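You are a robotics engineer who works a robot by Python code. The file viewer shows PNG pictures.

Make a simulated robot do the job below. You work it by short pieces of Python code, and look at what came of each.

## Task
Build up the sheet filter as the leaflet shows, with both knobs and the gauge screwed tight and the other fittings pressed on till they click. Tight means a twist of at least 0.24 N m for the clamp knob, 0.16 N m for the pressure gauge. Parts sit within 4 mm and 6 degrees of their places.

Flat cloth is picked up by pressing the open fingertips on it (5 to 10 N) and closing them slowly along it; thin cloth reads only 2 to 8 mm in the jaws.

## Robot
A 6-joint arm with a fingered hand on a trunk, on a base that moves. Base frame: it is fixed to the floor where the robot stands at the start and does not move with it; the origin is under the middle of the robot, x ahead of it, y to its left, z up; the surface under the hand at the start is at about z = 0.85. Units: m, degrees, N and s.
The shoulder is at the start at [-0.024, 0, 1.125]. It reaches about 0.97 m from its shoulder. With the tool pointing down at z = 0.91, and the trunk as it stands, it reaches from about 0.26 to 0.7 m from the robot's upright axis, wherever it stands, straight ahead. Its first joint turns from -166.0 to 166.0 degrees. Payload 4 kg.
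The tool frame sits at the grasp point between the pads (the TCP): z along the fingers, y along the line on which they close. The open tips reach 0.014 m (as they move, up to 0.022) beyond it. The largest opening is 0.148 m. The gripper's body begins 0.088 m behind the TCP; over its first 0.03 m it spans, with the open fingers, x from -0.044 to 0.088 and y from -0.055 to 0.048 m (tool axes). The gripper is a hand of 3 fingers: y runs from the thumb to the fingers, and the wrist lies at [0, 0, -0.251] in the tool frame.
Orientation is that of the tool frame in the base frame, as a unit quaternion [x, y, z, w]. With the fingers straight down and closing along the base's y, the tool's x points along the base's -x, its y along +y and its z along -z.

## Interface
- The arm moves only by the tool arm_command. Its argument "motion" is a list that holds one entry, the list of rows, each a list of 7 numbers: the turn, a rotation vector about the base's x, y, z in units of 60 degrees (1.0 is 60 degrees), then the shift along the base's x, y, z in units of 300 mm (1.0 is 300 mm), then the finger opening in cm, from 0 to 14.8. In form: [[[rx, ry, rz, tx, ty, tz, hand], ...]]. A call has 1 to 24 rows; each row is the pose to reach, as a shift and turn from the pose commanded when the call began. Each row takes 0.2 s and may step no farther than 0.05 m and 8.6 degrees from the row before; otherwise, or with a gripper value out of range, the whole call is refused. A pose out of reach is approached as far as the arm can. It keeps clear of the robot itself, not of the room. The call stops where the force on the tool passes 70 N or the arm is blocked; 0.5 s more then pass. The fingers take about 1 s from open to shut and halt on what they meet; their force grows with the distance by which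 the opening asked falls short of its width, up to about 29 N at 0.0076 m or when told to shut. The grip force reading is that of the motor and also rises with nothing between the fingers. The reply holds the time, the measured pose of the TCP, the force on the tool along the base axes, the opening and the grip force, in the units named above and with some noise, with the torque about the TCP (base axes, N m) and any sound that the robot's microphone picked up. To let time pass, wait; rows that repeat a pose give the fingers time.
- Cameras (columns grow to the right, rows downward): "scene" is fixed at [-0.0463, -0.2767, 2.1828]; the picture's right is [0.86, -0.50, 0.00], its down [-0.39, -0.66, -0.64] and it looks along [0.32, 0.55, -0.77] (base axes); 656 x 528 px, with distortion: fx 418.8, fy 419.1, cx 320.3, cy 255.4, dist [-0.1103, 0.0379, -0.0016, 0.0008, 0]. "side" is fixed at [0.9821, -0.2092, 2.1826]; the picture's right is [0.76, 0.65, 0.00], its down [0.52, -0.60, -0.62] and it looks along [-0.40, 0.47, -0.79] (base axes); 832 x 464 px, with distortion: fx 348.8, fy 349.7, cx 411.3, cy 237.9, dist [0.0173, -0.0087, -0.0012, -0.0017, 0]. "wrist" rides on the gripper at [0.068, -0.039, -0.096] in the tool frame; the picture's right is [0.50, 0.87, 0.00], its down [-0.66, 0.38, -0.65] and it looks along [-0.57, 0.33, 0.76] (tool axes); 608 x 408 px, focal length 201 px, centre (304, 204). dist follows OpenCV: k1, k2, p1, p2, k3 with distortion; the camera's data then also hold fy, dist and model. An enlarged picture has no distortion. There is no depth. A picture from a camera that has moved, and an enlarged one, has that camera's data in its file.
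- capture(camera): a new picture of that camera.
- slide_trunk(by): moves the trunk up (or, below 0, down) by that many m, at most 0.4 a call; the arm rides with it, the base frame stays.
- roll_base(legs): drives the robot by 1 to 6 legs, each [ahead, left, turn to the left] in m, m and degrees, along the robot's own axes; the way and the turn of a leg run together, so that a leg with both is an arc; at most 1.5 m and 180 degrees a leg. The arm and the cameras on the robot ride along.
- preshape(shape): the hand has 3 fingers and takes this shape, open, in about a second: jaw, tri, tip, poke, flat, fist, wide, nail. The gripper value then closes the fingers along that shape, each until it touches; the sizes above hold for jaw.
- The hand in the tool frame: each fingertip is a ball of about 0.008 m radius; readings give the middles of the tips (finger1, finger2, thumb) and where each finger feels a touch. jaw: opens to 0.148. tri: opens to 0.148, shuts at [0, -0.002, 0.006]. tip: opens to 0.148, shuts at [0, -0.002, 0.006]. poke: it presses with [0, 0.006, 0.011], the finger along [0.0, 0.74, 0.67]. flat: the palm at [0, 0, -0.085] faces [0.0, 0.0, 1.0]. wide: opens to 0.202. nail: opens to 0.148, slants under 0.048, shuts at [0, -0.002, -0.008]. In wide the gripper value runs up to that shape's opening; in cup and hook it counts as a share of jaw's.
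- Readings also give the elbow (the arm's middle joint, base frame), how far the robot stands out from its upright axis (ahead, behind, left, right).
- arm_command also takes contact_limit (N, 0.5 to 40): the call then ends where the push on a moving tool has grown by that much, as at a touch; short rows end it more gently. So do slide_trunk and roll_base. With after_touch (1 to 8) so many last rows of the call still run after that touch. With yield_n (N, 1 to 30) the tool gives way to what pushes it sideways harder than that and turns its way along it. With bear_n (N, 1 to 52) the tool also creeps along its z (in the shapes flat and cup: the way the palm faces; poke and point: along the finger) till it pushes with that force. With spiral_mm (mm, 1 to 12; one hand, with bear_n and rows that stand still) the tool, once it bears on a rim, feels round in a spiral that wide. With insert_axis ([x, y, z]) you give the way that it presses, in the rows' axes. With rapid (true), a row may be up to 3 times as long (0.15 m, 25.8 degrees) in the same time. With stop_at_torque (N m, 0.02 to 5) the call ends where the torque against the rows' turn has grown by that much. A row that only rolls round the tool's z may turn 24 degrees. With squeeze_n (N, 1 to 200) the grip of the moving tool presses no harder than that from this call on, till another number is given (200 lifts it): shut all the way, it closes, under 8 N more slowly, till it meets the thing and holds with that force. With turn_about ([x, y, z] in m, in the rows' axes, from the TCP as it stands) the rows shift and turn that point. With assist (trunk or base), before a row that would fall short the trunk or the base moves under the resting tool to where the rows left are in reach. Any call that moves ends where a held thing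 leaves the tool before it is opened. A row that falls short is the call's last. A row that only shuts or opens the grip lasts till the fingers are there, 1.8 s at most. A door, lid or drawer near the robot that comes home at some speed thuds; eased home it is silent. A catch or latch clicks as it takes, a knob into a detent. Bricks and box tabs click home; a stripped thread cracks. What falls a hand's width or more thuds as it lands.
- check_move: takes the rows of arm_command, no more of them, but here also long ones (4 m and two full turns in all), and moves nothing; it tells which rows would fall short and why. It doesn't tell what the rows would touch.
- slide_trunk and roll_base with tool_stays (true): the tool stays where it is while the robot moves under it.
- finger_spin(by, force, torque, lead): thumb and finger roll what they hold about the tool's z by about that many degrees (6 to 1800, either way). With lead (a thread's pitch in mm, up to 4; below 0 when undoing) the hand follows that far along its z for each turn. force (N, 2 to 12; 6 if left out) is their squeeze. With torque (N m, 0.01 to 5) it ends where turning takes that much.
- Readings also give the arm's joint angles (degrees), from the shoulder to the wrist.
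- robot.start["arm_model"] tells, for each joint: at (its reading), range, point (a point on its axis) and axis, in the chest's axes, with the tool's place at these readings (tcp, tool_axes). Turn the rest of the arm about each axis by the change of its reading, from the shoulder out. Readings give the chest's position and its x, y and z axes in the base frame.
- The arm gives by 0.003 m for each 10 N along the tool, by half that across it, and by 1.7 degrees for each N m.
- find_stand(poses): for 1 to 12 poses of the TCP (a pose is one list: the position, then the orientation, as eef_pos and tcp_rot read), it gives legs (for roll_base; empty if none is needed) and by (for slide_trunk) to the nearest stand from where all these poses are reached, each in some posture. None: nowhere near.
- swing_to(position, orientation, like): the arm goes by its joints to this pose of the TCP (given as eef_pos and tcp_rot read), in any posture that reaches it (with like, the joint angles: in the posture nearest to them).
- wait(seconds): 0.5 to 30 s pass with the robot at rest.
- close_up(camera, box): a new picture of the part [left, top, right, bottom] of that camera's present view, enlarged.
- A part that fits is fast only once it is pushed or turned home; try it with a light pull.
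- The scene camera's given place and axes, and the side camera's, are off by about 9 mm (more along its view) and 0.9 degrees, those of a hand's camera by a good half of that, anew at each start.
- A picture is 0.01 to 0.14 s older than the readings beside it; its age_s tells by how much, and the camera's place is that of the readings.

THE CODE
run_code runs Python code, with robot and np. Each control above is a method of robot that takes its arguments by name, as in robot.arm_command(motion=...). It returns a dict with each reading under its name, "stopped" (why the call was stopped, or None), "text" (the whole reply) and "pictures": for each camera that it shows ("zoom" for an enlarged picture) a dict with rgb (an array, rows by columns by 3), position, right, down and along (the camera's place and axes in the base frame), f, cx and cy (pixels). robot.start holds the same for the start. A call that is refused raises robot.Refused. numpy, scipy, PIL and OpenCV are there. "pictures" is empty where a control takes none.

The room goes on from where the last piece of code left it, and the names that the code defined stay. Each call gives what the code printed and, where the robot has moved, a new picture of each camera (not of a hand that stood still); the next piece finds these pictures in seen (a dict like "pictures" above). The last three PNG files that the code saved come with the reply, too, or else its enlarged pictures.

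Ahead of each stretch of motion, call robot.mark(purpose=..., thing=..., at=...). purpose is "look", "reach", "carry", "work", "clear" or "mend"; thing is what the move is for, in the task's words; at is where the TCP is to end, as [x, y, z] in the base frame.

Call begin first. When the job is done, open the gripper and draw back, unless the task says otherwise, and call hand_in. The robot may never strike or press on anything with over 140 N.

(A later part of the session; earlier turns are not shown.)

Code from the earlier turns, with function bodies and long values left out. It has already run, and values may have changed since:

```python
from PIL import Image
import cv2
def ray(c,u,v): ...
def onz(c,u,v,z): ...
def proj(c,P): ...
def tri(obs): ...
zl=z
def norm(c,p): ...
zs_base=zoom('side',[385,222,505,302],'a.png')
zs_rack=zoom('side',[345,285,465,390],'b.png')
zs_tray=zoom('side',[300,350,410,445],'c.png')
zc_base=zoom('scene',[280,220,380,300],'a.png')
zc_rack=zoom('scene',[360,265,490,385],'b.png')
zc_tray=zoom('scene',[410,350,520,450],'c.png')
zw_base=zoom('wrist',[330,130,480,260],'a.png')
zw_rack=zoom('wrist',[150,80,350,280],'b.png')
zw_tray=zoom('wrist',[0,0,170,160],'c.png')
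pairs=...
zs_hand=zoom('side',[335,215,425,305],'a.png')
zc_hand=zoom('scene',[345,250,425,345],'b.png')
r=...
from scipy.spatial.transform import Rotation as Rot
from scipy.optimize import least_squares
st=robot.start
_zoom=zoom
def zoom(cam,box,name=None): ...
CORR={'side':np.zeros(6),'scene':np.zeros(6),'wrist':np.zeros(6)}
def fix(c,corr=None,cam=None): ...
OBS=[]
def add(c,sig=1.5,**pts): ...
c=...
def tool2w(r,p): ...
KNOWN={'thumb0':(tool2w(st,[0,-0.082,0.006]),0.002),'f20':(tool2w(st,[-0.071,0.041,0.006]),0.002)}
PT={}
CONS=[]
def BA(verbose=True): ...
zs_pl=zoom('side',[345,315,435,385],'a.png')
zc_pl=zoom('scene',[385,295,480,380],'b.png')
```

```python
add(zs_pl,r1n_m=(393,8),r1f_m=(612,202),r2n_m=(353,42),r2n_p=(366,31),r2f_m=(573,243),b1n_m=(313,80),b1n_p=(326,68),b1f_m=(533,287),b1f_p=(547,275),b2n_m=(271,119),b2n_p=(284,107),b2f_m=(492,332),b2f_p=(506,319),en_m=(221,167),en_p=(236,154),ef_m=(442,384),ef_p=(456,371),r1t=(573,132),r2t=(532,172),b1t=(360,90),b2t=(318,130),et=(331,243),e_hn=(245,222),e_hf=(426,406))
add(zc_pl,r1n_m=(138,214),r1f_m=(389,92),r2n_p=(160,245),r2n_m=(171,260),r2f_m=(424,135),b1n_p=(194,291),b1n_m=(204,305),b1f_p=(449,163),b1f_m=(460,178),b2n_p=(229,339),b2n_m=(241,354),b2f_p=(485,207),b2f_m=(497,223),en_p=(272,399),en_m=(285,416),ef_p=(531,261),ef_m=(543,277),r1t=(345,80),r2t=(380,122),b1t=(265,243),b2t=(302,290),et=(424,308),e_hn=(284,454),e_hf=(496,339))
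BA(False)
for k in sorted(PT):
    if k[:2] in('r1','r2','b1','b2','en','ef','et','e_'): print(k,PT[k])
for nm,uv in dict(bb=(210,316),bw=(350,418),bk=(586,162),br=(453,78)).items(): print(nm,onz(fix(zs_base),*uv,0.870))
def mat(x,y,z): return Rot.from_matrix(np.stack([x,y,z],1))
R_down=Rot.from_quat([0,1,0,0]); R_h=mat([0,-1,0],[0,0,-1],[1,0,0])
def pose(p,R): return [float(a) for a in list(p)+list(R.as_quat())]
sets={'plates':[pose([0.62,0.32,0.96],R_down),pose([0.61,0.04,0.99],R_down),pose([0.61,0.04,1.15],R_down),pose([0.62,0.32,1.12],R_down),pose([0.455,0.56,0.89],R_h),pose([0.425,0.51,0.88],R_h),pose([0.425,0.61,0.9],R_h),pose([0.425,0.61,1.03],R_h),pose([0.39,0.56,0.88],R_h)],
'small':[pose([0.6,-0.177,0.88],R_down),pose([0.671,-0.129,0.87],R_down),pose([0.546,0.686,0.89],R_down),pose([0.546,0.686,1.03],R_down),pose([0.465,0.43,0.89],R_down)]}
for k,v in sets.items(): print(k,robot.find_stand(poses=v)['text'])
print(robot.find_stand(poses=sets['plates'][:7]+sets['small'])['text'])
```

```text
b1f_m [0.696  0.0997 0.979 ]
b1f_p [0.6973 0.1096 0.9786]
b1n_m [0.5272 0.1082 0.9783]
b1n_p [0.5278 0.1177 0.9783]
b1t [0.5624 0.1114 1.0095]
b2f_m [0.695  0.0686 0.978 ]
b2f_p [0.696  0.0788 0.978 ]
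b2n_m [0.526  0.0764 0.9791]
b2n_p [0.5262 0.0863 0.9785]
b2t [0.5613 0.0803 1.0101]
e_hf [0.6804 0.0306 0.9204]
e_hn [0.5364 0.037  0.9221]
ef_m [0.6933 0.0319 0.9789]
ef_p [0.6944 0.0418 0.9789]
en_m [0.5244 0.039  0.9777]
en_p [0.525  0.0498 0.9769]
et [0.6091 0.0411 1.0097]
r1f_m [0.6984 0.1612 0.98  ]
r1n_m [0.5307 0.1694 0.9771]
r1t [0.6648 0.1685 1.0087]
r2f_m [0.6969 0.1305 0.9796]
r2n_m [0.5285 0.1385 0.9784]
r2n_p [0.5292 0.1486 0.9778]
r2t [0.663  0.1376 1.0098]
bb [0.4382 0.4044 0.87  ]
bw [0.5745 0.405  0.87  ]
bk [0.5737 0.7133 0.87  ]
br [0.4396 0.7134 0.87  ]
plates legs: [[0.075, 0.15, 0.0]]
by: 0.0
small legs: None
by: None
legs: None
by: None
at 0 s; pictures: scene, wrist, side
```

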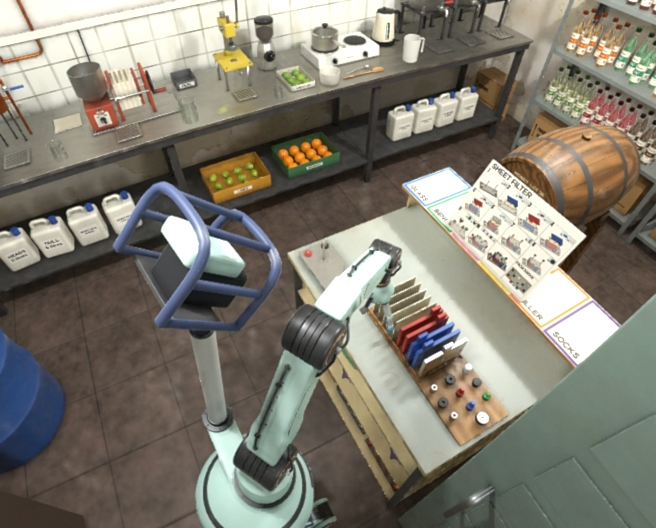

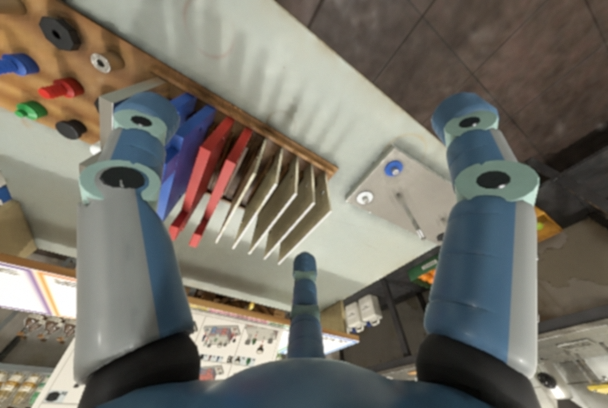

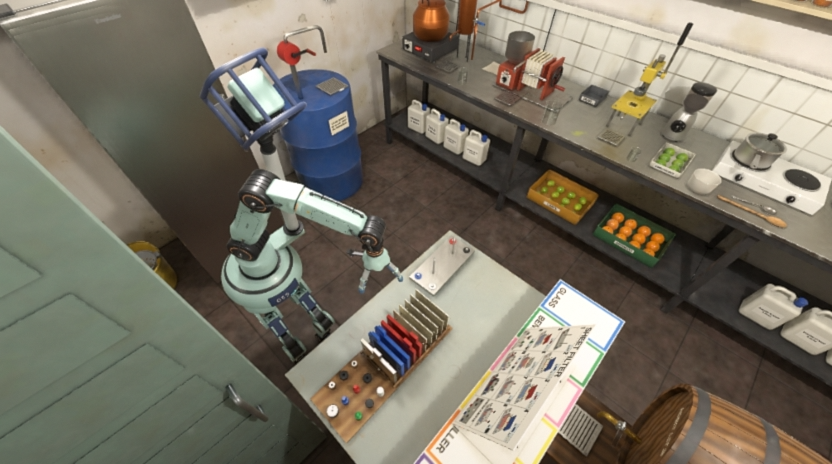

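```python
am=st['arm_model']
Q0=np.array(am['at']);AX=np.array(am['axis']);PN=np.array(am['point']);RG=np.array(am['range'])
IDX=[0,1,3,4,5,6]
T0p=np.array(am['tcp']);T0R=np.array(am['tool_axes']).T
def fk_chest(q):
    R=np.eye(3);t=np.zeros(3);pts=[]
    for i in IDX:
        pts.append(R@PN[i]+t)
        a=AX[i]/np.linalg.norm(AX[i]);Ri=Rot.from_rotvec(a*np.radians(q[i]-Q0[i])).as_matrix()
        t=R@(PN[i]-Ri@PN[i])+t;R=R@Ri
    return R@T0p+t,R@T0R,pts
def chest_of(r): return np.array(r['chest position']),np.array(r['chest axes']).T
def fk(q,ch):
    p,R,pts=fk_chest(q); return ch[0]+ch[1]@p,ch[1]@R,[ch[0]+ch[1]@a for a in pts]
ch0=chest_of(st)
print(fk(Q0,ch0))
def ik(p,R,ch,q0):
    def f(x):
        q=np.zeros(7);q[IDX]=x
        pp,RR,_=fk(q,ch)
        return np.r_[(pp-p)*1000,np.degrees(Rot.from_matrix(RR@R.as_matrix().T).as_rotvec())*3]
    x0=np.clip(np.array(q0)[IDX],RG[IDX,0]+.01,RG[IDX,1]-.01)
    s=least_squares(f,x0,bounds=(RG[IDX,0],RG[IDX,1]))
    q=np.zeros(7);q[IDX]=s.x
    return q,np.linalg.norm(s.fun)
def ch_at(dx,dy,h=0):
    Rz=Rot.from_euler('z',h,degrees=True).as_matrix()
    return Rz@ch0[0]+[dx,dy,0],Rz@ch0[1]
from scipy.spatial.transform import Slerp
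def test(ch,way,q=Q0,n=6,show=True):
    out=[]
    for (p0,R0),(p1,R1) in zip([way[0]]+way[:-1],way):
        sl=Slerp([0,1],Rot.concatenate([R0,R1])); worst=0
        for s in np.linspace(0,1,n+1)[1:]:
            q,e=ik(np.array(p0)*(1-s)+np.array(p1)*s,sl(s),ch,q);worst=max(worst,e)
        if show: print('  ',np.array(p1),q.round(0),round(worst,1),'elbow',fk(q,ch)[2][2].round(2))
    return q
way=[([0.62,0.32,0.96],R_down),([0.62,0.32,1.11],R_down),([0.61,0.04,1.0],R_down),([0.61,0.04,1.13],R_down),([0.455,0.56,1.02],R_h),([0.455,0.56,0.89],R_h),([0.425,0.51,0.88],R_h),([0.425,0.61,0.9],R_h),([0.39,0.56,0.88],R_h)]
for s in [(0,0),(0.0,0.15),(0.05,0.15),(0.05,0.25)]:
    print(s);test(ch_at(*s),way)
```

```text
(array([0.4442, 0.2277, 1.1018]), array([[-0.9999,  0.0001,  0.0006],
       [ 0.0001,  1.    ,  0.    ],
       [-0.0006, -0.    , -0.9999]]), [array([-0.0469,  0.0006,  0.958 ]), array([-0.0248,  0.0006,  1.124 ]), array([0.1506, 0.0689, 1.4499]), array([0.254 , 0.123 , 1.4426]), array([0.444 , 0.2277, 1.3525]), array([0.4441, 0.2277, 1.2825])])
(0, 0)
   [0.62 0.32 0.96] [-27.  71.   0.  12.  -3.  90. -63.] 0.4 elbow [0.31 0.17 1.17]
   [0.62 0.32 1.11] [-28.  59.   0.  12.  -4.  97. -63.] 19.4 elbow [0.29 0.16 1.24]
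   [0.61 0.04 1.  ] [ -4.  40.   0.  65.  -1.  67. -86.] 4.6 elbow [0.28 0.02 1.35]
   [0.61 0.04 1.13] [ -4.  37.   0.  49.  -1.  86. -86.] 0.0 elbow [0.26 0.02 1.37]
   [0.455 0.56  1.02 ] [ -67.   60.    0.   76. -112.   80.  -40.] 0.0 elbow [0.13 0.32 1.26]
   [0.455 0.56  0.89 ] [ -65.   77.    0.   65. -114.   81.  -34.] 0.0 elbow [0.14 0.34 1.15]
   [0.425 0.51  0.88 ] [ -66.   73.    0.   81. -115.   86.  -24.] 0.0 elbow [0.14 0.34 1.18]
   [0.425 0.61  0.9  ] [ -70.   81.    0.   53. -110.   81.  -43.] 0.0 elbow [0.11 0.35 1.12]
   [0.39 0.56 0.88] [ -71.   77.    0.   71. -110.   86.  -31.] 0.0 elbow [0.1  0.35 1.16]
(0.0, 0.15)
   [0.62 0.32 0.96] [-15.  49.   0.  56.  -2.  68. -74.] 0.0 elbow [0.3  0.23 1.3 ]
   [0.62 0.32 1.11] [-16.  46.   0.  37.  -2.  90. -75.] 0.0 elbow [0.29 0.23 1.32]
   [0.61 0.04 1.  ] [  10.   42.    0.   62.    1.   69. -101.] 0.0 elbow [0.28 0.1  1.34]
   [0.61 0.04 1.13] [  11.   39.    0.   45.    1.   88. -100.] 0.0 elbow [0.27 0.1  1.35]
   [0.455 0.56  1.02 ] [ -60.   47.    0.  109. -121.   85.  -21.] 0.0 elbow [0.16 0.41 1.33]
   [0.455 0.56  0.89 ] [ -58.   65.    0.   99. -123.   89.  -13.] 0.0 elbow [0.18 0.45 1.22]
   [0.425 0.51  0.88 ] [ -57.   65.    0.  110. -123.   95.   -5.] 0.0 elbow [0.18 0.45 1.22]
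   [0.425 0.61  0.9  ] [ -64.   66.    0.   94. -117.   88.  -18.] 0.0 elbow [0.15 0.47 1.22]
   [0.39 0.56 0.88] [ -65.   67.    0.  104. -116.   93.   -9.] 0.0 elbow [0.14 0.47 1.22]
(0.05, 0.15)
   [0.62 0.32 0.96] [-16.  40.   0.  73.  -2.  60. -73.] 0.0 elbow [0.32 0.23 1.35]
   [0.62 0.32 1.11] [-17.  33.   0.  60.  -2.  80. -73.] 0.0 elbow [0.29 0.22 1.38]
   [0.61 0.04 1.  ] [  11.   33.    0.   78.    2.   61. -102.] 0.0 elbow [0.29 0.1  1.38]
   [0.61 0.04 1.13] [  11.   28.    0.   65.    2.   79. -102.] 0.0 elbow [0.27 0.11 1.41]
   [0.455 0.56  1.02 ] [ -65.   46.    0.  114. -116.   89.  -18.] 0.0 elbow [0.18 0.42 1.34]
   [0.455 0.56  0.89 ] [ -63.   65.    0.  104. -118.   92.  -10.] 0.0 elbow [0.2  0.47 1.23]
   [0.425 0.51  0.88 ] [ -63.   65.    0.  113. -117.   97.   -1.] 0.0 elbow [0.2  0.47 1.22]
   [0.425 0.61  0.9  ] [ -69.   66.    0.   97. -112.   91.  -15.] 0.0 elbow [0.17 0.48 1.22]
   [0.39 0.56 0.88] [ -70.   67.    0.  107. -110.   95.   -6.] 0.0 elbow [0.16 0.49 1.22]
(0.05, 0.25)
   [0.62 0.32 0.96] [ -7.  37.   0.  79.  -1.  57. -83.] 0.0 elbow [0.31 0.28 1.37]
   [0.62 0.32 1.11] [ -7.  29.   0.  67.  -1.  77. -83.] 0.0 elbow [0.28 0.28 1.4 ]
   [0.61 0.04 1.  ] [  21.   38.    0.   70.    3.   65. -112.] 0.0 elbow [0.3  0.16 1.36]
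   [0.61 0.04 1.13] [  21.   34.    0.   56.    3.   84. -111.] 0.0 elbow [0.29 0.16 1.38]
   [0.455 0.56  1.02 ] [ -58.   41.    0.  130. -122.   93.   -7.] 0.0 elbow [0.2  0.48 1.36]
   [0.455 0.56  0.89 ] [ -56.   63.    0.  120. -124.   99.    2.] 0.0 elbow [0.24 0.54 1.24]
   [0.425 0.51  0.88 ] [ -55.   65.    0.  128. -123.  105.   11.] 0.0 elbow [0.24 0.54 1.22]
   [0.425 0.61  0.9  ] [ -64.   62.    0.  116. -117.   97.   -2.] 0.0 elbow [0.2  0.56 1.24]
   [0.39 0.56 0.88] [ -65.   66.    0.  123. -114.  101.    8.] 0.0 elbow [0.19 0.57 1.22]
at 0 s; pictures: none, as the robot has not moved
```

```python
zs_leg=zoom('side',[200,230,400,400],'a.png')
zc_leg=zoom('scene',[180,330,440,528],'b.png')
for ps in ([pose([0.6,-0.177,0.88],R_down),pose([0.671,-0.129,0.87],R_down),pose([0.505,0.63,1.0],R_down)],[pose([0.673,-0.077,0.87],R_down),pose([0.546,0.686,0.89],R_down)],[pose([0.8,0.2,0.88],R_down)],[pose([0.85,0.2,0.88],R_down)],[pose([0.9,0.2,0.88],R_down)]):
    print(robot.find_stand(poses=ps)['text'])
```

```text
legs: [[0.075, 0.15, 0.0]]
by: 0.0
legs: [[0.075, 0.225, 0.0], [0.0, 0.0, 30.0]]
by: 0.0
legs: None
by: None
legs: None
by: None
legs: None
by: None
at 0 s; pictures: scene, wrist, side, a.png, b.png
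```

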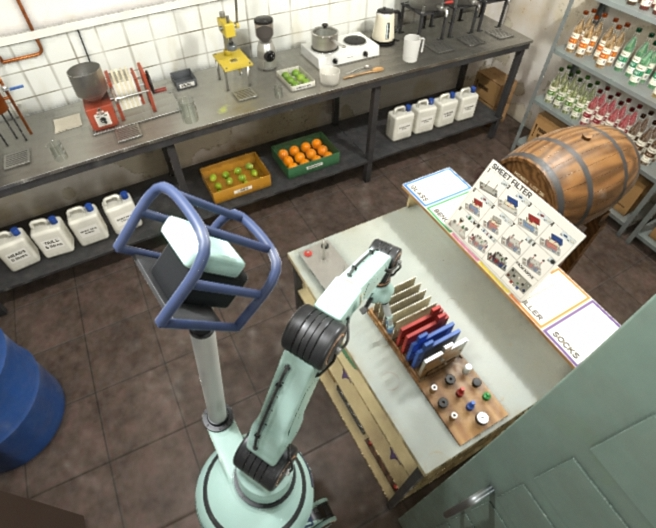

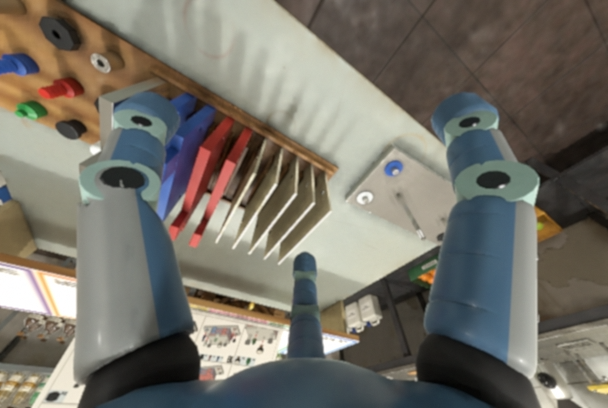

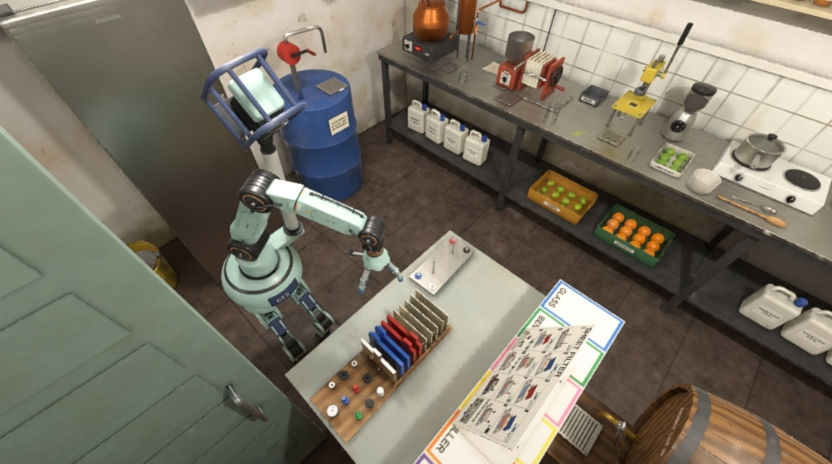

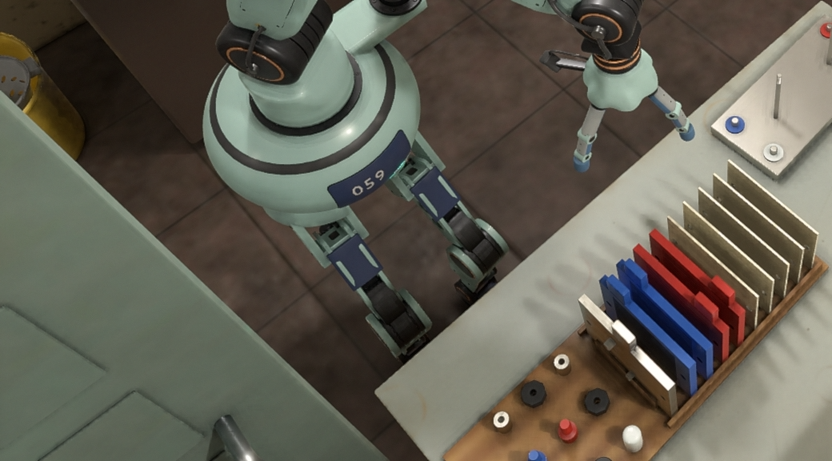

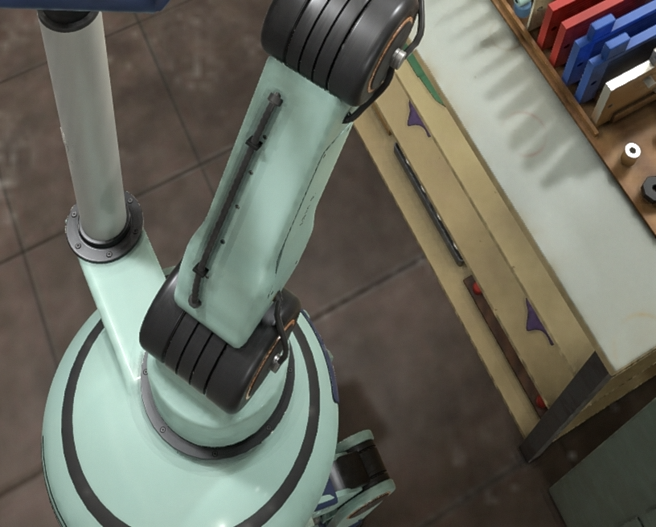

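```python
print('knee',tri([(fix(zs_leg),405,325),(fix(zc_leg),365,480)]))
ch=ch_at(0.0765,0.215)
test(ch,way)
test(ch,[([0.599,-0.177,0.89],R_down),([0.599,-0.177,0.96],R_down),([0.671,-0.129,0.87],R_down),([0.671,-0.129,0.95],R_down),([0.673,-0.077,0.87],R_down),([0.546,0.686,0.89],R_down),([0.546,0.686,1.05],R_down)])
```

```text
knee (array([ 0.0776, -0.101 ,  0.3762]), [np.float64(0.009212034695197652), np.float64(0.009212034695197725)])
   [0.62 0.32 0.96] [-11.  34.   0.  85.  -2.  54. -78.] 0.0 elbow [0.32 0.26 1.38]
   [0.62 0.32 1.11] [-11.  25.   0.  73.  -2.  74. -79.] 0.0 elbow [0.28 0.25 1.42]
   [0.61 0.04 1.  ] [  18.   32.    0.   81.    3.   60. -109.] 0.0 elbow [0.31 0.14 1.39]
   [0.61 0.04 1.13] [  19.   26.    0.   68.    2.   78. -109.] 0.0 elbow [0.28 0.15 1.41]
   [0.455 0.56  1.02 ] [ -64.   43.    0.  127. -116.   93.   -9.] 0.0 elbow [0.21 0.47 1.36]
   [0.455 0.56  0.89 ] [ -62.   63.    0.  117. -118.   98.    0.] 0.0 elbow [0.23 0.53 1.23]
   [0.425 0.51  0.88 ] [ -62.   65.    0.  125. -116.  102.    9.] 0.0 elbow [0.23 0.53 1.22]
   [0.425 0.61  0.9  ] [ -69.   63.    0.  111. -112.   96.   -5.] 0.0 elbow [0.19 0.54 1.24]
   [0.39 0.56 0.88] [ -71.   66.    0.  119. -108.   99.    5.] 0.0 elbow [0.18 0.55 1.22]
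   [ 0.599 -0.177  0.89 ] [  36.   56.    0.   55.    5.   63. -128.] 0.0 elbow [0.34 0.02 1.26]
   [ 0.599 -0.177  0.96 ] [  36.   51.    0.   53.    5.   70. -128.] 0.0 elbow [0.33 0.03 1.29]
   [ 0.671 -0.129  0.87 ] [  29.   67.    0.   36.    4.   71. -120.] 0.0 elbow [0.38 0.04 1.2 ]
   [ 0.671 -0.129  0.95 ] [  30.   62.    0.   32.    4.   79. -120.] 0.0 elbow [0.37 0.04 1.23]
   [ 0.673 -0.077  0.87 ] [  25.   60.    0.   49.    4.   64. -117.] 0.0 elbow [0.38 0.07 1.24]
   [0.546 0.686 0.89 ] [-44.  59.   0.  51.  -6.  65. -44.] 0.0 elbow [0.32 0.45 1.25]
   [0.546 0.686 1.05 ] [-45.  52.   0.  39.  -5.  85. -45.] 0.0 elbow [0.3  0.44 1.3 ]
at 0 s; pictures: none, as the robot has not moved
```

```python
S={'r':st,'p':None,'R':None,'hand':14.8}
def brief(r):
    keep=[l for l in r['text'].split('\n') if not l.startswith(('elbow','trunk travel','stands out','chest','shape'))]
    print(' | '.join(keep))
def upd(r,reset=True):
    S['r']=r
    if reset: S['p']=np.array(r['eef_pos']);S['R']=Rot.from_quat(r['tcp_rot'])
    return r
robot.mark(purpose='reach',thing='first filter sheet',at=[0.62,0.324,0.965])
r=upd(robot.roll_base(legs=[[0.075,0.215,0]]))
print(r['text'])
```

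```text
t: 2.8
eef_pos: [0.5186, 0.4432, 1.1025]
tcp_rot: [0.0, 1.0, 0.0, 0.0]
wrist_force: [0.0, 0.2, -0.2]
torque: [0.0, -0.01, 0.03]
finger_gap: 0.1478
gripper_force: 0.1
shape: jaw
fingertips: [[0.0705, 0.0411, 0.0052], [-0.0706, 0.0405, 0.0068], [0.0, -0.0824, 0.0057]]
joint angles: [-27.6, 17.3, 0.0, 88.6, -3.8, 67.4, -61.1]
elbow: [0.2256, 0.2874, 1.4507]
trunk travel left (down, up): [-0.275, 0.042]
robot x, y, heading: [0.074, 0.2183, -0.2]
stands out: [0.527, 0.278, 0.334, 0.26]
chest position: [0.0194, 0.2156, 1.1281]
chest axes: [[0.9912, -0.0001, -0.1323], [0.0001, 1.0, -0.0003], [0.1323, 0.0003, 0.9912]]
at 3 s; pictures: scene, wrist, side
```

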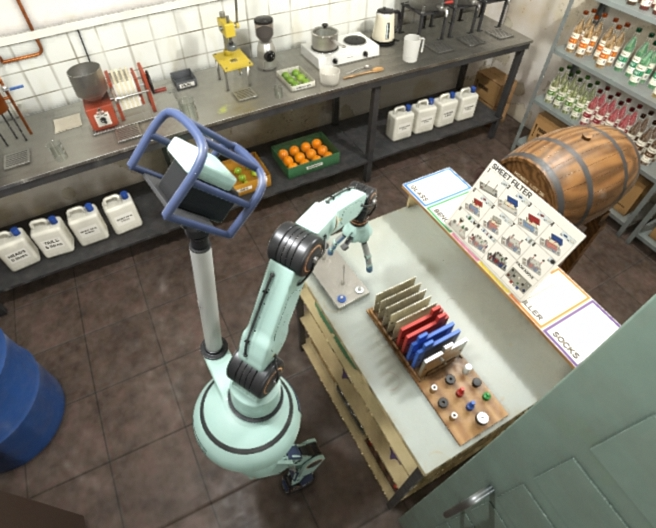

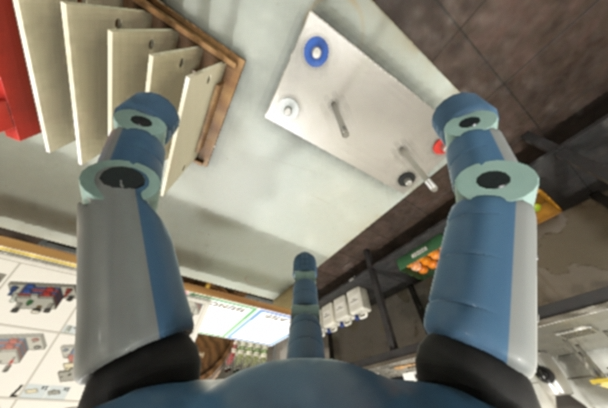

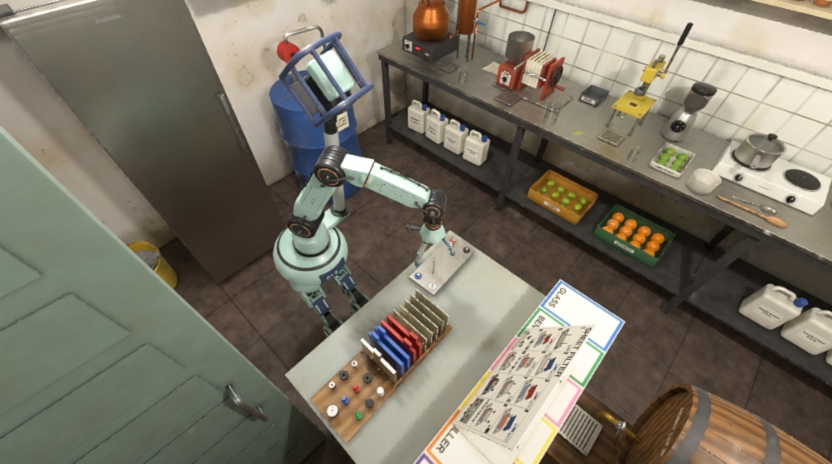

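```python
c=seen['wrist'];print(c['position'],c['right'],c['down'],c['along'],r['eef_pos'],r['tcp_rot'])
print(st['pictures']['wrist']['position'],st['eef_pos'],st['tcp_rot'])
def show(z,name,pts=None,segs=None,scale=2):
    im=cv2.resize(z['rgb'],None,fx=scale,fy=scale,interpolation=cv2.INTER_CUBIC).copy()
    c=fix(z)
    def px(uv): return tuple(int(round(((a+.5)*scale-.5)*8)) for a in uv)
    for k,p in (pts or {}).items():
        if (np.array(p)-c['position'])@c['along']<=0.01: continue
        uv=proj(c,p)[0]
        if -20<uv[0]<z['rgb'].shape[1]+20 and -20<uv[1]<z['rgb'].shape[0]+20:
            cv2.circle(im,px(uv),20,(255,0,255),1,cv2.LINE_AA,3)
            cv2.putText(im,k,(int(uv[0]*scale+6),int(uv[1]*scale-6)),cv2.FONT_HERSHEY_SIMPLEX,0.4,(255,0,255),1,cv2.LINE_AA)
    for sg in segs or []:
        sg=np.array(sg)
        if ((sg-c['position'])@c['along']).min()<=0.01: continue
        uv=proj(c,sg)
        for a,b in zip(uv[:-1],uv[1:]): cv2.line(im,px(a),px(b),(0,255,0),1,cv2.LINE_AA,3)
    Image.fromarray(im).save(name)
zw1a=zoom('wrist',[255,30,405,145]);zw1b=zoom('wrist',[340,120,460,205]);zw1c=zoom('wrist',[0,0,260,200])
show(zw1a,'a.png',PT);show(zw1b,'b.png',PT);show(zw1c,'c.png',PT)
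```

```text
[0.4502 0.4034 1.1993] [-0.4999  0.8661 -0.0008] [0.655  0.3786 0.6539] [ 0.5666  0.3263 -0.7566] [0.5186, 0.4432, 1.1025] [0.0, 1.0, 0.0, 0.0]
[0.3758 0.1868 1.1993] [0.4441, 0.2272, 1.1037] [0.0, 1.0, 0.0, 0.0]
at 3 s; pictures: a.png, b.png, c.png
```

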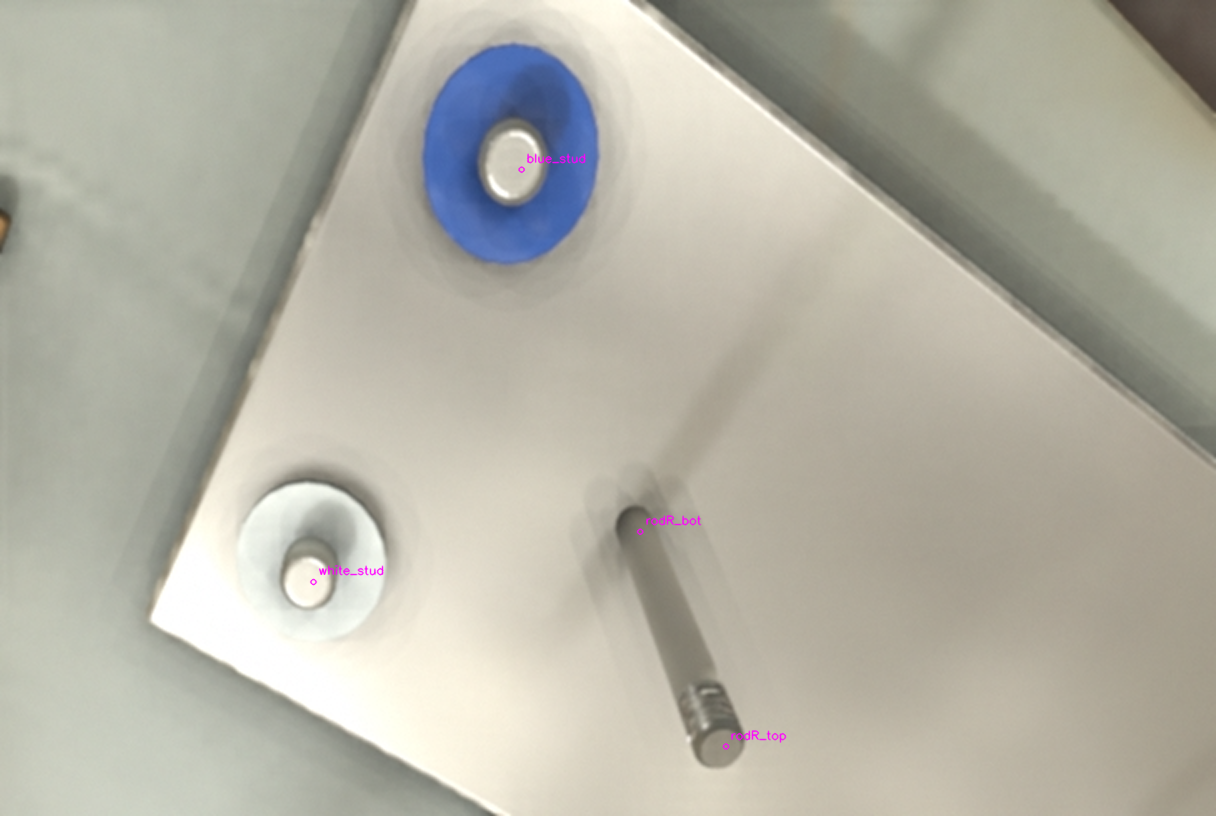

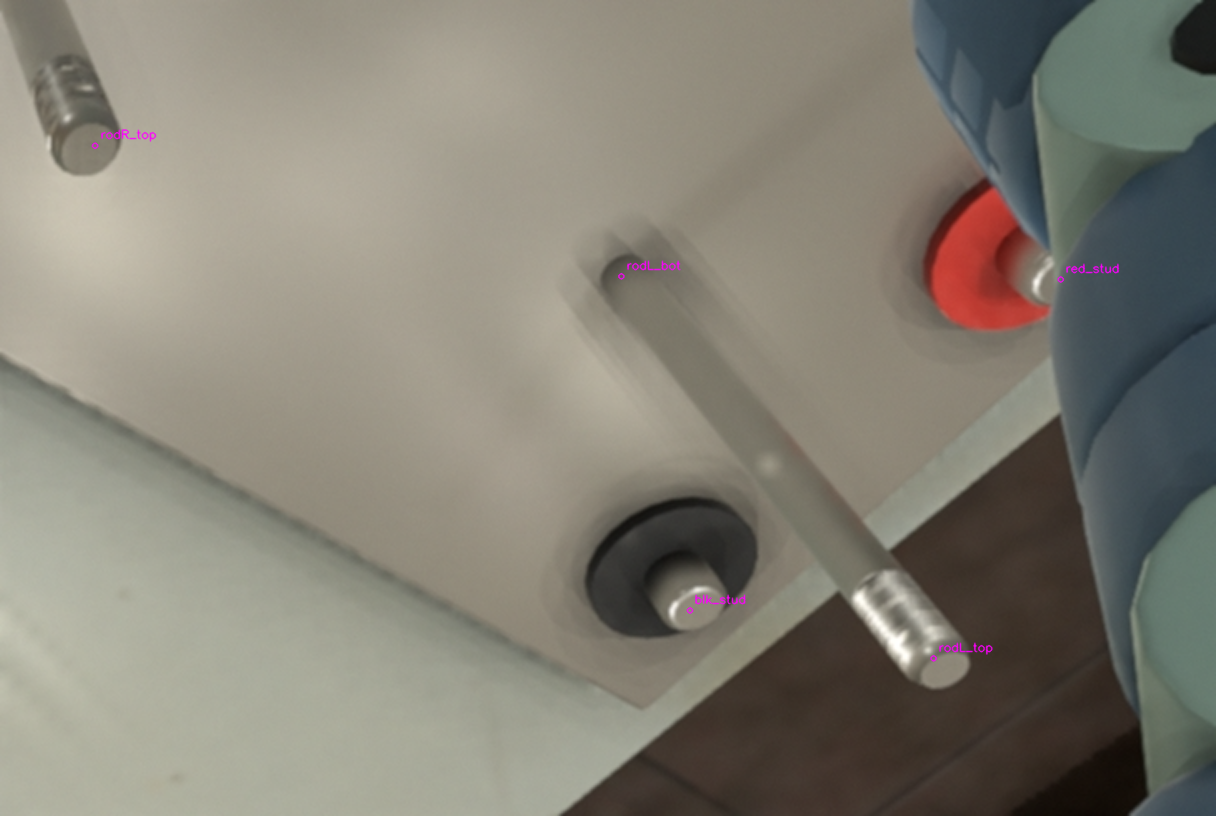

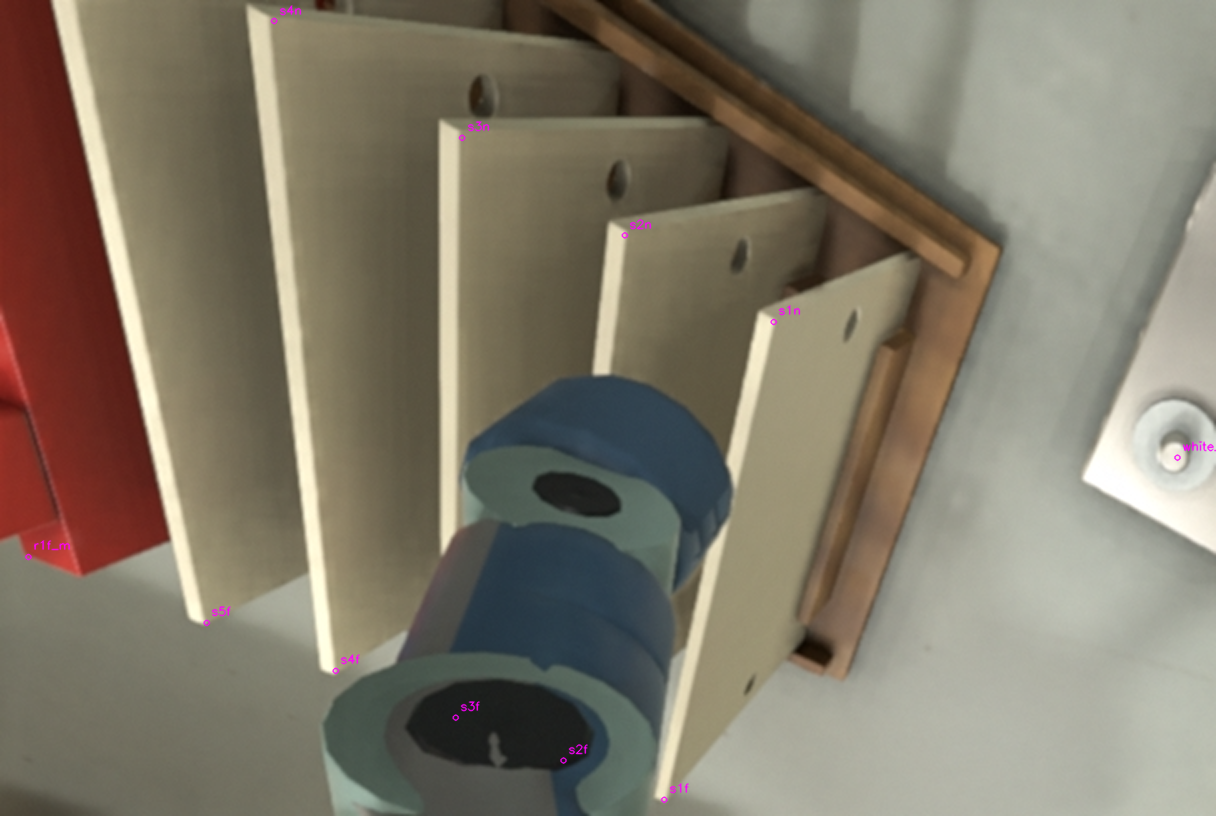

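```python
def add2(c,sig=1.0,scale=2,**pts): add(c,sig,**{k:((u+.5)/scale-.5,(v+.5)/scale-.5) for k,(u,v) in pts.items()})
add2(zw1a,blue_stud=(513,164),white_stud=(307,581),rodR_bot=(635,526),rodR_top=(718,747))
add2(zw1b,rodR_top=(85,150),rodL_bot=(628,281),rodL_top=(942,668),blk_stud=(694,611))
add2(zw1c,s4n=(258,7),s3n=(450,124),s2n=(617,225),s1n=(766,314),s5f=(198,620),s4f=(328,670),s1f=(661,797),r1f_m=(22,555))
BA()
```

```text
side [-2.2  1.3 -1.8] [0.49 0.08 0.15] sd [3.6 3.4 3.2] [0.15 0.15 0.13]
scene [6.4 3.5 6.6] [-0.24  0.02 -0.08] sd [4.1 3.7 3.1] [0.15 0.16 0.12]
wrist [1.6 3.5 2.8] [-0.22 -0.2  -0.03] sd [1.8 2.1 2.3] [0.14 0.12 0.09]
b1f_m        [0.6957 0.1003 0.9805] sd [2.  1.9 2.9] res [1.0, 1.0]
b1f_p        [0.697  0.1102 0.9802] sd [2.  1.9 2.9] res [0.4, 0.4]
b1n_m        [0.5274 0.1089 0.9799] sd [1.9 1.9 2.9] res [1.3, 1.2]
b1n_p        [0.528  0.1183 0.9798] sd [1.9 1.9 2.9] res [0.7, 0.6]
b1t          [0.5625 0.112  1.011 ] sd [1.9 1.9 2.8] res [0.6, 0.5]
b2f_m        [0.6946 0.0694 0.9794] sd [2.  1.9 2.9] res [0.6, 0.6]
b2f_p        [0.6957 0.0795 0.9794] sd [2.  1.9 2.9] res [0.2, 0.2]
b2n_m        [0.5262 0.0771 0.9806] sd [1.9 1.9 2.9] res [0.7, 0.7]
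b2n_p        [0.5265 0.087  0.9799] sd [1.9 1.9 2.9] res [1.0, 0.9]
b2t          [0.5614 0.081  1.0115] sd [1.9 1.9 2.8] res [0.6, 0.5]
black        [ 0.6725 -0.075   0.884 ] sd [2.1 2.  2.9] res [0.9, 0.6, 0.4]
blk_stud     [0.5459 0.6865 0.8882] sd [2.  2.2 2.9] res [0.4, 0.7, 0.1]
blue         [ 0.6006 -0.1233  0.9079] sd [2.1 2.  2.8] res [0.8, 0.7]
blue_stud    [0.4657 0.4308 0.8882] sd [1.9 1.9 2.9] res [2.4, 2.5, 0.2]
e_hf         [0.6802 0.0317 0.9218] sd [2.  2.  3.1] res [0.8, 0.8]
e_hn         [0.5366 0.0381 0.9235] sd [2.  1.9 3. ] res [0.5, 0.5]
ef_m         [0.693  0.0328 0.9803] sd [2.  1.9 2.9] res [1.1, 1.1]
ef_p         [0.694  0.0426 0.9803] sd [2.  1.9 2.9] res [0.2, 0.3]
en_m         [0.5246 0.0399 0.9791] sd [1.9 1.9 2.9] res [0.6, 0.5]
en_p         [0.5252 0.0506 0.9783] sd [1.9 1.9 2.8] res [0.3, 0.3]
et           [0.609  0.0418 1.0111] sd [1.9 1.9 2.8] res [0.5, 0.5]
f20          [0.515  0.2689 1.098 ] sd [1.7 1.7 1.9] res [1.2]
gauge        [ 0.599  -0.1745  0.9011] sd [2.1 2.1 3.3] res [0.0, 0.0]
green        [ 0.6711 -0.1267  0.8888] sd [2.1 2.  2.9] res [1.8, 0.2, 0.9]
knobA        [ 0.5343 -0.0687  0.8811] sd [2.  1.9 2.8] res [0.7, 0.4, 0.1]
knobB        [ 0.606  -0.0207  0.8811] sd [2.1 2.  2.8] res [0.3, 0.3]
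r1f_m        [0.6981 0.1618 0.9814] sd [1.9 1.9 2.6] res [1.2, 1.4, 0.1]
r1n_m        [0.5309 0.1698 0.9788] sd [1.9 1.9 2.9] res [1.6, 1.5]
r1t          [0.6646 0.1688 1.0103] sd [1.9 1.9 2.9] res [0.8, 0.8]
r2f_m        [0.6966 0.131  0.9812] sd [2.  1.9 3. ] res [1.7, 1.8]
r2n_m        [0.5287 0.139  0.98  ] sd [1.9 1.9 2.9] res [0.3, 0.3]
r2n_p        [0.5294 0.149  0.9795] sd [1.9 1.9 2.9] res [0.8, 0.8]
r2t          [0.6628 0.138  1.0114] sd [1.9 1.9 2.8] res [0.2, 0.2]
red          [ 0.6031 -0.072   0.9079] sd [2.  1.9 2.8] res [0.8, 0.7, 0.5]
red_stud     [0.4653 0.6869 0.8882] sd [2.2 2.4 2.9] res [0.7, 0.6]
rodL_bot     [0.5058 0.6326 0.8718] sd [2. 2. 3.] res [0.9, 2.2, 0.7]
rodL_top     [0.5056 0.6325 0.9888] sd [1.9 2.  2.7] res [1.1, 1.1, 0.4]
rodR_bot     [0.5058 0.4875 0.8719] sd [1.9 1.9 3. ] res [1.0, 0.4, 0.6]
rodR_top     [0.506  0.4876 0.9888] sd [1.9 1.9 2.7] res [0.8, 1.6, 2.1, 1.0, 0.5, 1.1]
s1f          [0.7065 0.3209 0.9793] sd [2.  1.9 2.6] res [1.5, 0.8, 0.8, 0.7, 0.7]
s1n          [0.5377 0.3285 0.9792] sd [1.9 1.8 2.6] res [0.6, 1.2, 0.8, 1.0, 0.5]
s2f          [0.705  0.2902 0.9795] sd [2.  2.  2.6] res [0.2, 0.4, 0.5]
s2n          [0.5364 0.2976 0.9793] sd [1.9 1.8 2.6] res [0.9, 1.3, 0.4]
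s3f          [0.7032 0.2598 0.9794] sd [2.  1.9 2.5] res [0.3, 0.8, 0.8]
s3n          [0.5348 0.267  0.9793] sd [1.9 1.9 2.6] res [0.5, 1.9, 0.4]
s4f          [0.7017 0.2286 0.9797] sd [1.9 1.9 2.6] res [0.4, 0.8, 0.8, 0.3]
s4n          [0.533  0.2363 0.9794] sd [1.9 1.9 2.6] res [1.0, 1.4, 0.2]
s5f          [0.7009 0.1977 0.9796] sd [1.9 1.9 2.6] res [0.8, 0.9, 0.7, 0.2, 0.3]
s5n          [0.5326 0.2056 0.9795] sd [1.9 1.9 2.6] res [1.3, 0.7, 1.6, 1.8]
slvA         [ 0.5367 -0.0172  0.8917] sd [2.  1.9 2.8] res [0.3, 0.4, 0.3]
slvB         [ 0.5314 -0.1204  0.8917] sd [2.1 2.  2.8] res [0.7, 0.6]
tablecorner  [0.4042 0.7516 0.848 ] sd [2.2 3.  3.9] res [0.2, 0.2]
thumb0       [0.4426 0.144  1.0974] sd [1.7 1.6 1.8] res [1.6, 2.0]
traycorner   [ 0.6954 -0.2083  0.8624] sd [2.3 2.2 3.5] res [0.3, 0.2]
traycorner2  [ 0.4993 -0.1989  0.8598] sd [2.2 2.1 3.5] res [1.0, 0.8]
white_stud   [0.5454 0.4307 0.8882] sd [1.9 1.9 2.9] res [1.8, 1.6, 0.3]
at 3 s; pictures: none, as the robot has not moved
```

```python
cc=0.7565;ss=np.sqrt(1-cc*cc);s3=np.sqrt(3)/2
M_R=np.stack([[0.5,s3,0],[-s3*cc,0.5*cc,-ss],[-s3*ss,0.5*ss,cc]],1); M_p=np.array([0.0678,-0.0392,-0.096])
def tcp_of(c):
    R=np.stack([c['right'],c['down'],c['along']],1);u,_,vt=np.linalg.svd(R);R=u@vt
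    Rt=R@M_R.T; return np.array(c['position'])-Rt@M_p,Rot.from_matrix(Rt)
def actual():
    return tcp_of(robot.capture(camera='wrist')['pictures']['wrist'])
LOG=[]
def rows_to(poses,hands):
    rows=[]
    for (p,R),h in zip(poses,hands):
        rv=np.degrees((R*S['R'].inv()).as_rotvec())/60
        rows.append([float(a) for a in (*rv,*((np.array(p)-S['p'])/0.3),h)])
    return rows
def plan(way,vmax=0.04,wmax=7.0,blend=2,nmin=2):
    # way: list of (p,R,hand); smooth timing, rounded corners
    W=[(S['p'],S['R'],S['hand'])]+[(np.array(p,float),R,h) for p,R,h in way]
    d=[max(np.linalg.norm(b[0]-a[0])/vmax,np.degrees((b[1]*a[1].inv()).magnitude())/wmax,0.05) for a,b in zip(W[:-1],W[1:])]
    cum=np.r_[0,np.cumsum(d)];T=cum[-1]
    n=max(nmin,int(np.ceil(T+1.5)) if T>2 else int(np.ceil(T*1.5)))
    v=np.minimum(1,np.minimum((np.arange(n)+.7)/2.2,(n-np.arange(n)-.3)/2.2));s=np.cumsum(v)/v.sum()*T
    sl=Slerp(cum,Rot.concatenate([w[1] for w in W]));P=np.array([w[0] for w in W]);Hh=[w[2] for w in W]
    out=[];hs=[]
    for k,x in enumerate(s):
        w=min(blend*0.4,x,T-x) if len(W)>2 else 0
        xs=np.clip(x+np.linspace(-w,w,5),0,T)
        out.append((np.array([np.interp(xs,cum,P[:,j]).mean() for j in range(3)]),sl(xs).mean()))
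        hs.append(float(np.interp(x,cum,Hh)))
    return out,hs
def send(poses,hands,quiet=False,**kw):
    r=robot.arm_command(motion=[rows_to(poses,hands)],**kw)
    S['r']=r;S['hand']=hands[-1]
    pa,Ra=tcp_of(r['pictures']['wrist']) if 'wrist' in r['pictures'] else actual()
    S['pa'],S['Ra']=pa,Ra
    LOG.append((pa,Ra,np.array(r['eef_pos']),r['tcp_rot']))
    if r['stopped'] or any(k in kw for k in('bear_n','yield_n','spiral_mm')): S['p'],S['R']=pa,Ra
    else: S['p'],S['R']=np.array(poses[-1][0],float),poses[-1][1]
    if not quiet:
        brief(r); print('  actual',pa,'err mm',((pa-poses[-1][0])*1e3).round(1),'deg',np.degrees((Ra*poses[-1][1].inv()).as_rotvec()).round(2),'stopped:',r['stopped'])
    return r
def go(way,vmax=0.04,wmax=7.0,blend=2,nmin=2,hold=0,**kw):
    poses,hs=plan(way,vmax,wmax,blend,nmin)
    poses+= [poses[-1]]*hold;hs+=[hs[-1]]*hold
    while poses:
        n=len(poses) if len(poses)<=24 else min(24,(len(poses)+1)//2 if len(poses)<=48 else 24)
        r=send(poses[:n],hs[:n],quiet=(len(poses)>n) or kw.get('quiet',False),**{k:v for k,v in kw.items() if k!='quiet'})
        if r['stopped']:
            if len(poses)>n: brief(r);print('STOPPED',r['stopped'])
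            break
        poses=poses[n:];hs=hs[n:]
    return r
def Rz(a): return Rot.from_euler('z',a,degrees=True)
S['p'],S['R']=actual();print(S['p'],S['R'].as_quat())
R_rack=Rz(-2.6)*R_down
ey=R_rack.apply([0,1,0])
c1=(PT['s1n']+PT['s1f'])/2
robot.mark(purpose='reach',thing='first filter sheet',at=[0.622,0.328,0.970])
r=go([(c1+ey*0.0035+[0,0,0.035],R_rack,2.3)],vmax=0.03,hold=1)
```

```text
[0.518  0.4425 1.1033] [ 0.0001  1.     -0.0004  0.0001]
t: 5.1 | eef_pos: [0.622, 0.3283, 1.0138] | tcp_rot: [0.023, 1.0, 0.0, -0.002] | wrist_force: [-0.2, 0.4, -1.0] | torque: [0.02, -0.01, 0.02] | finger_gap: 0.0331 | gripper_force: 5.2 | fingertips: [[0.0201, 0.0122, 0.0066], [-0.0196, 0.0124, 0.006], [0.0001, -0.0281, 0.0056]] | joint angles: [-11.5, 31.0, 0.0, 79.9, -1.6, 61.9, -75.4] | joints allow a turn about the tool's z of: [240.0, -90.0] | robot x, y, heading: [0.0741, 0.2185, -0.2]
  actual [0.6221 0.328  1.0144] err mm [-0.1 -0.2  0.1] deg [-0.    0.26  0.1 ] stopped: None
at 5 s; pictures: scene, wrist, side
```

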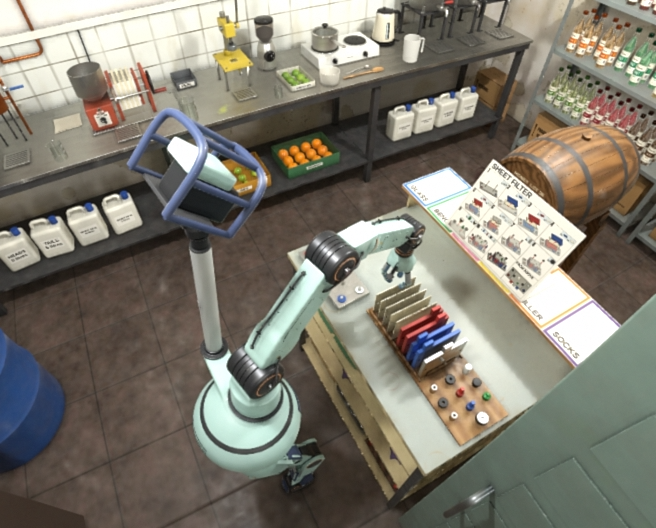

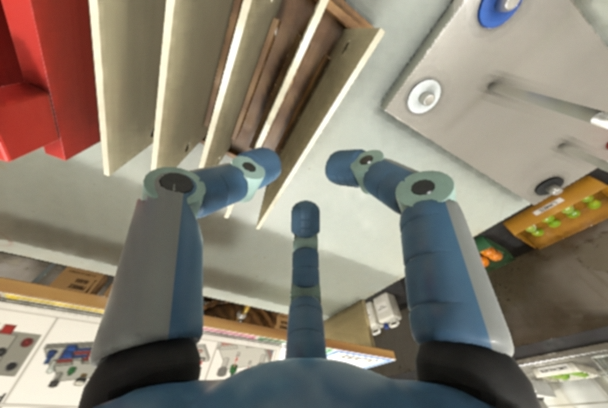

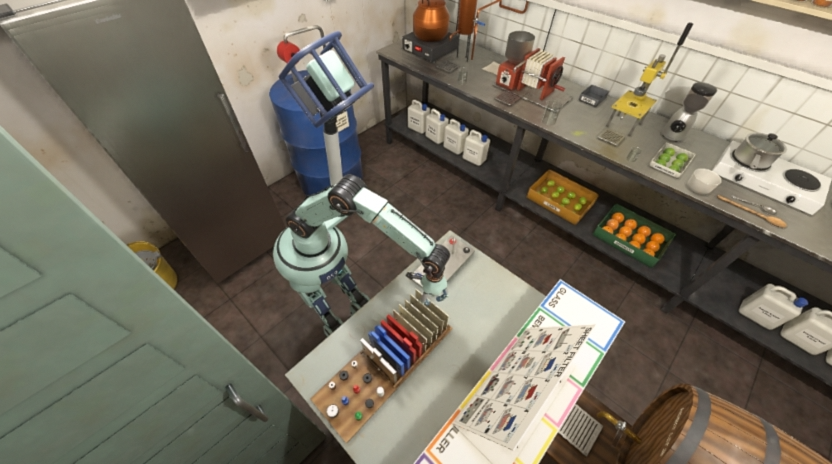

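```python
zw2=zoom('wrist',[130,110,470,340],'a.png')
zc2=zoom('scene',[365,235,445,305],'b.png')
zs2=zoom('side',[395,250,475,320],'c.png')
print(tcp_of(zw2)[0],tcp_of(zw2)[1].as_quat(), seen['wrist']['position'],zw2['position'])
print(robot.check_move(motion=[[[0,0,0,0,0,-0.1,2.3]]]))
```

```text
[0.6221 0.328  1.0144] [ 0.0218  0.9998 -0.0001 -0.0023] [0.5531 0.2918 1.1107] [0.5531 0.2918 1.1107]
{'stopped': None, 'text': 'every row is in reach\nfingertips at the last pose, as now bent (base frame): [[0.604, 0.341, 0.978], [0.642, 0.339, 0.978], [0.622, 0.305, 0.978]]', 'every row is in reach': '', 'fingertips at the last pose, as now bent (base frame)': [[0.604, 0.341, 0.978], [0.642, 0.339, 0.978], [0.622, 0.305, 0.978]], 'pictures': {}}
at 5 s; pictures: scene, wrist, side, a.png, b.png, c.png
```

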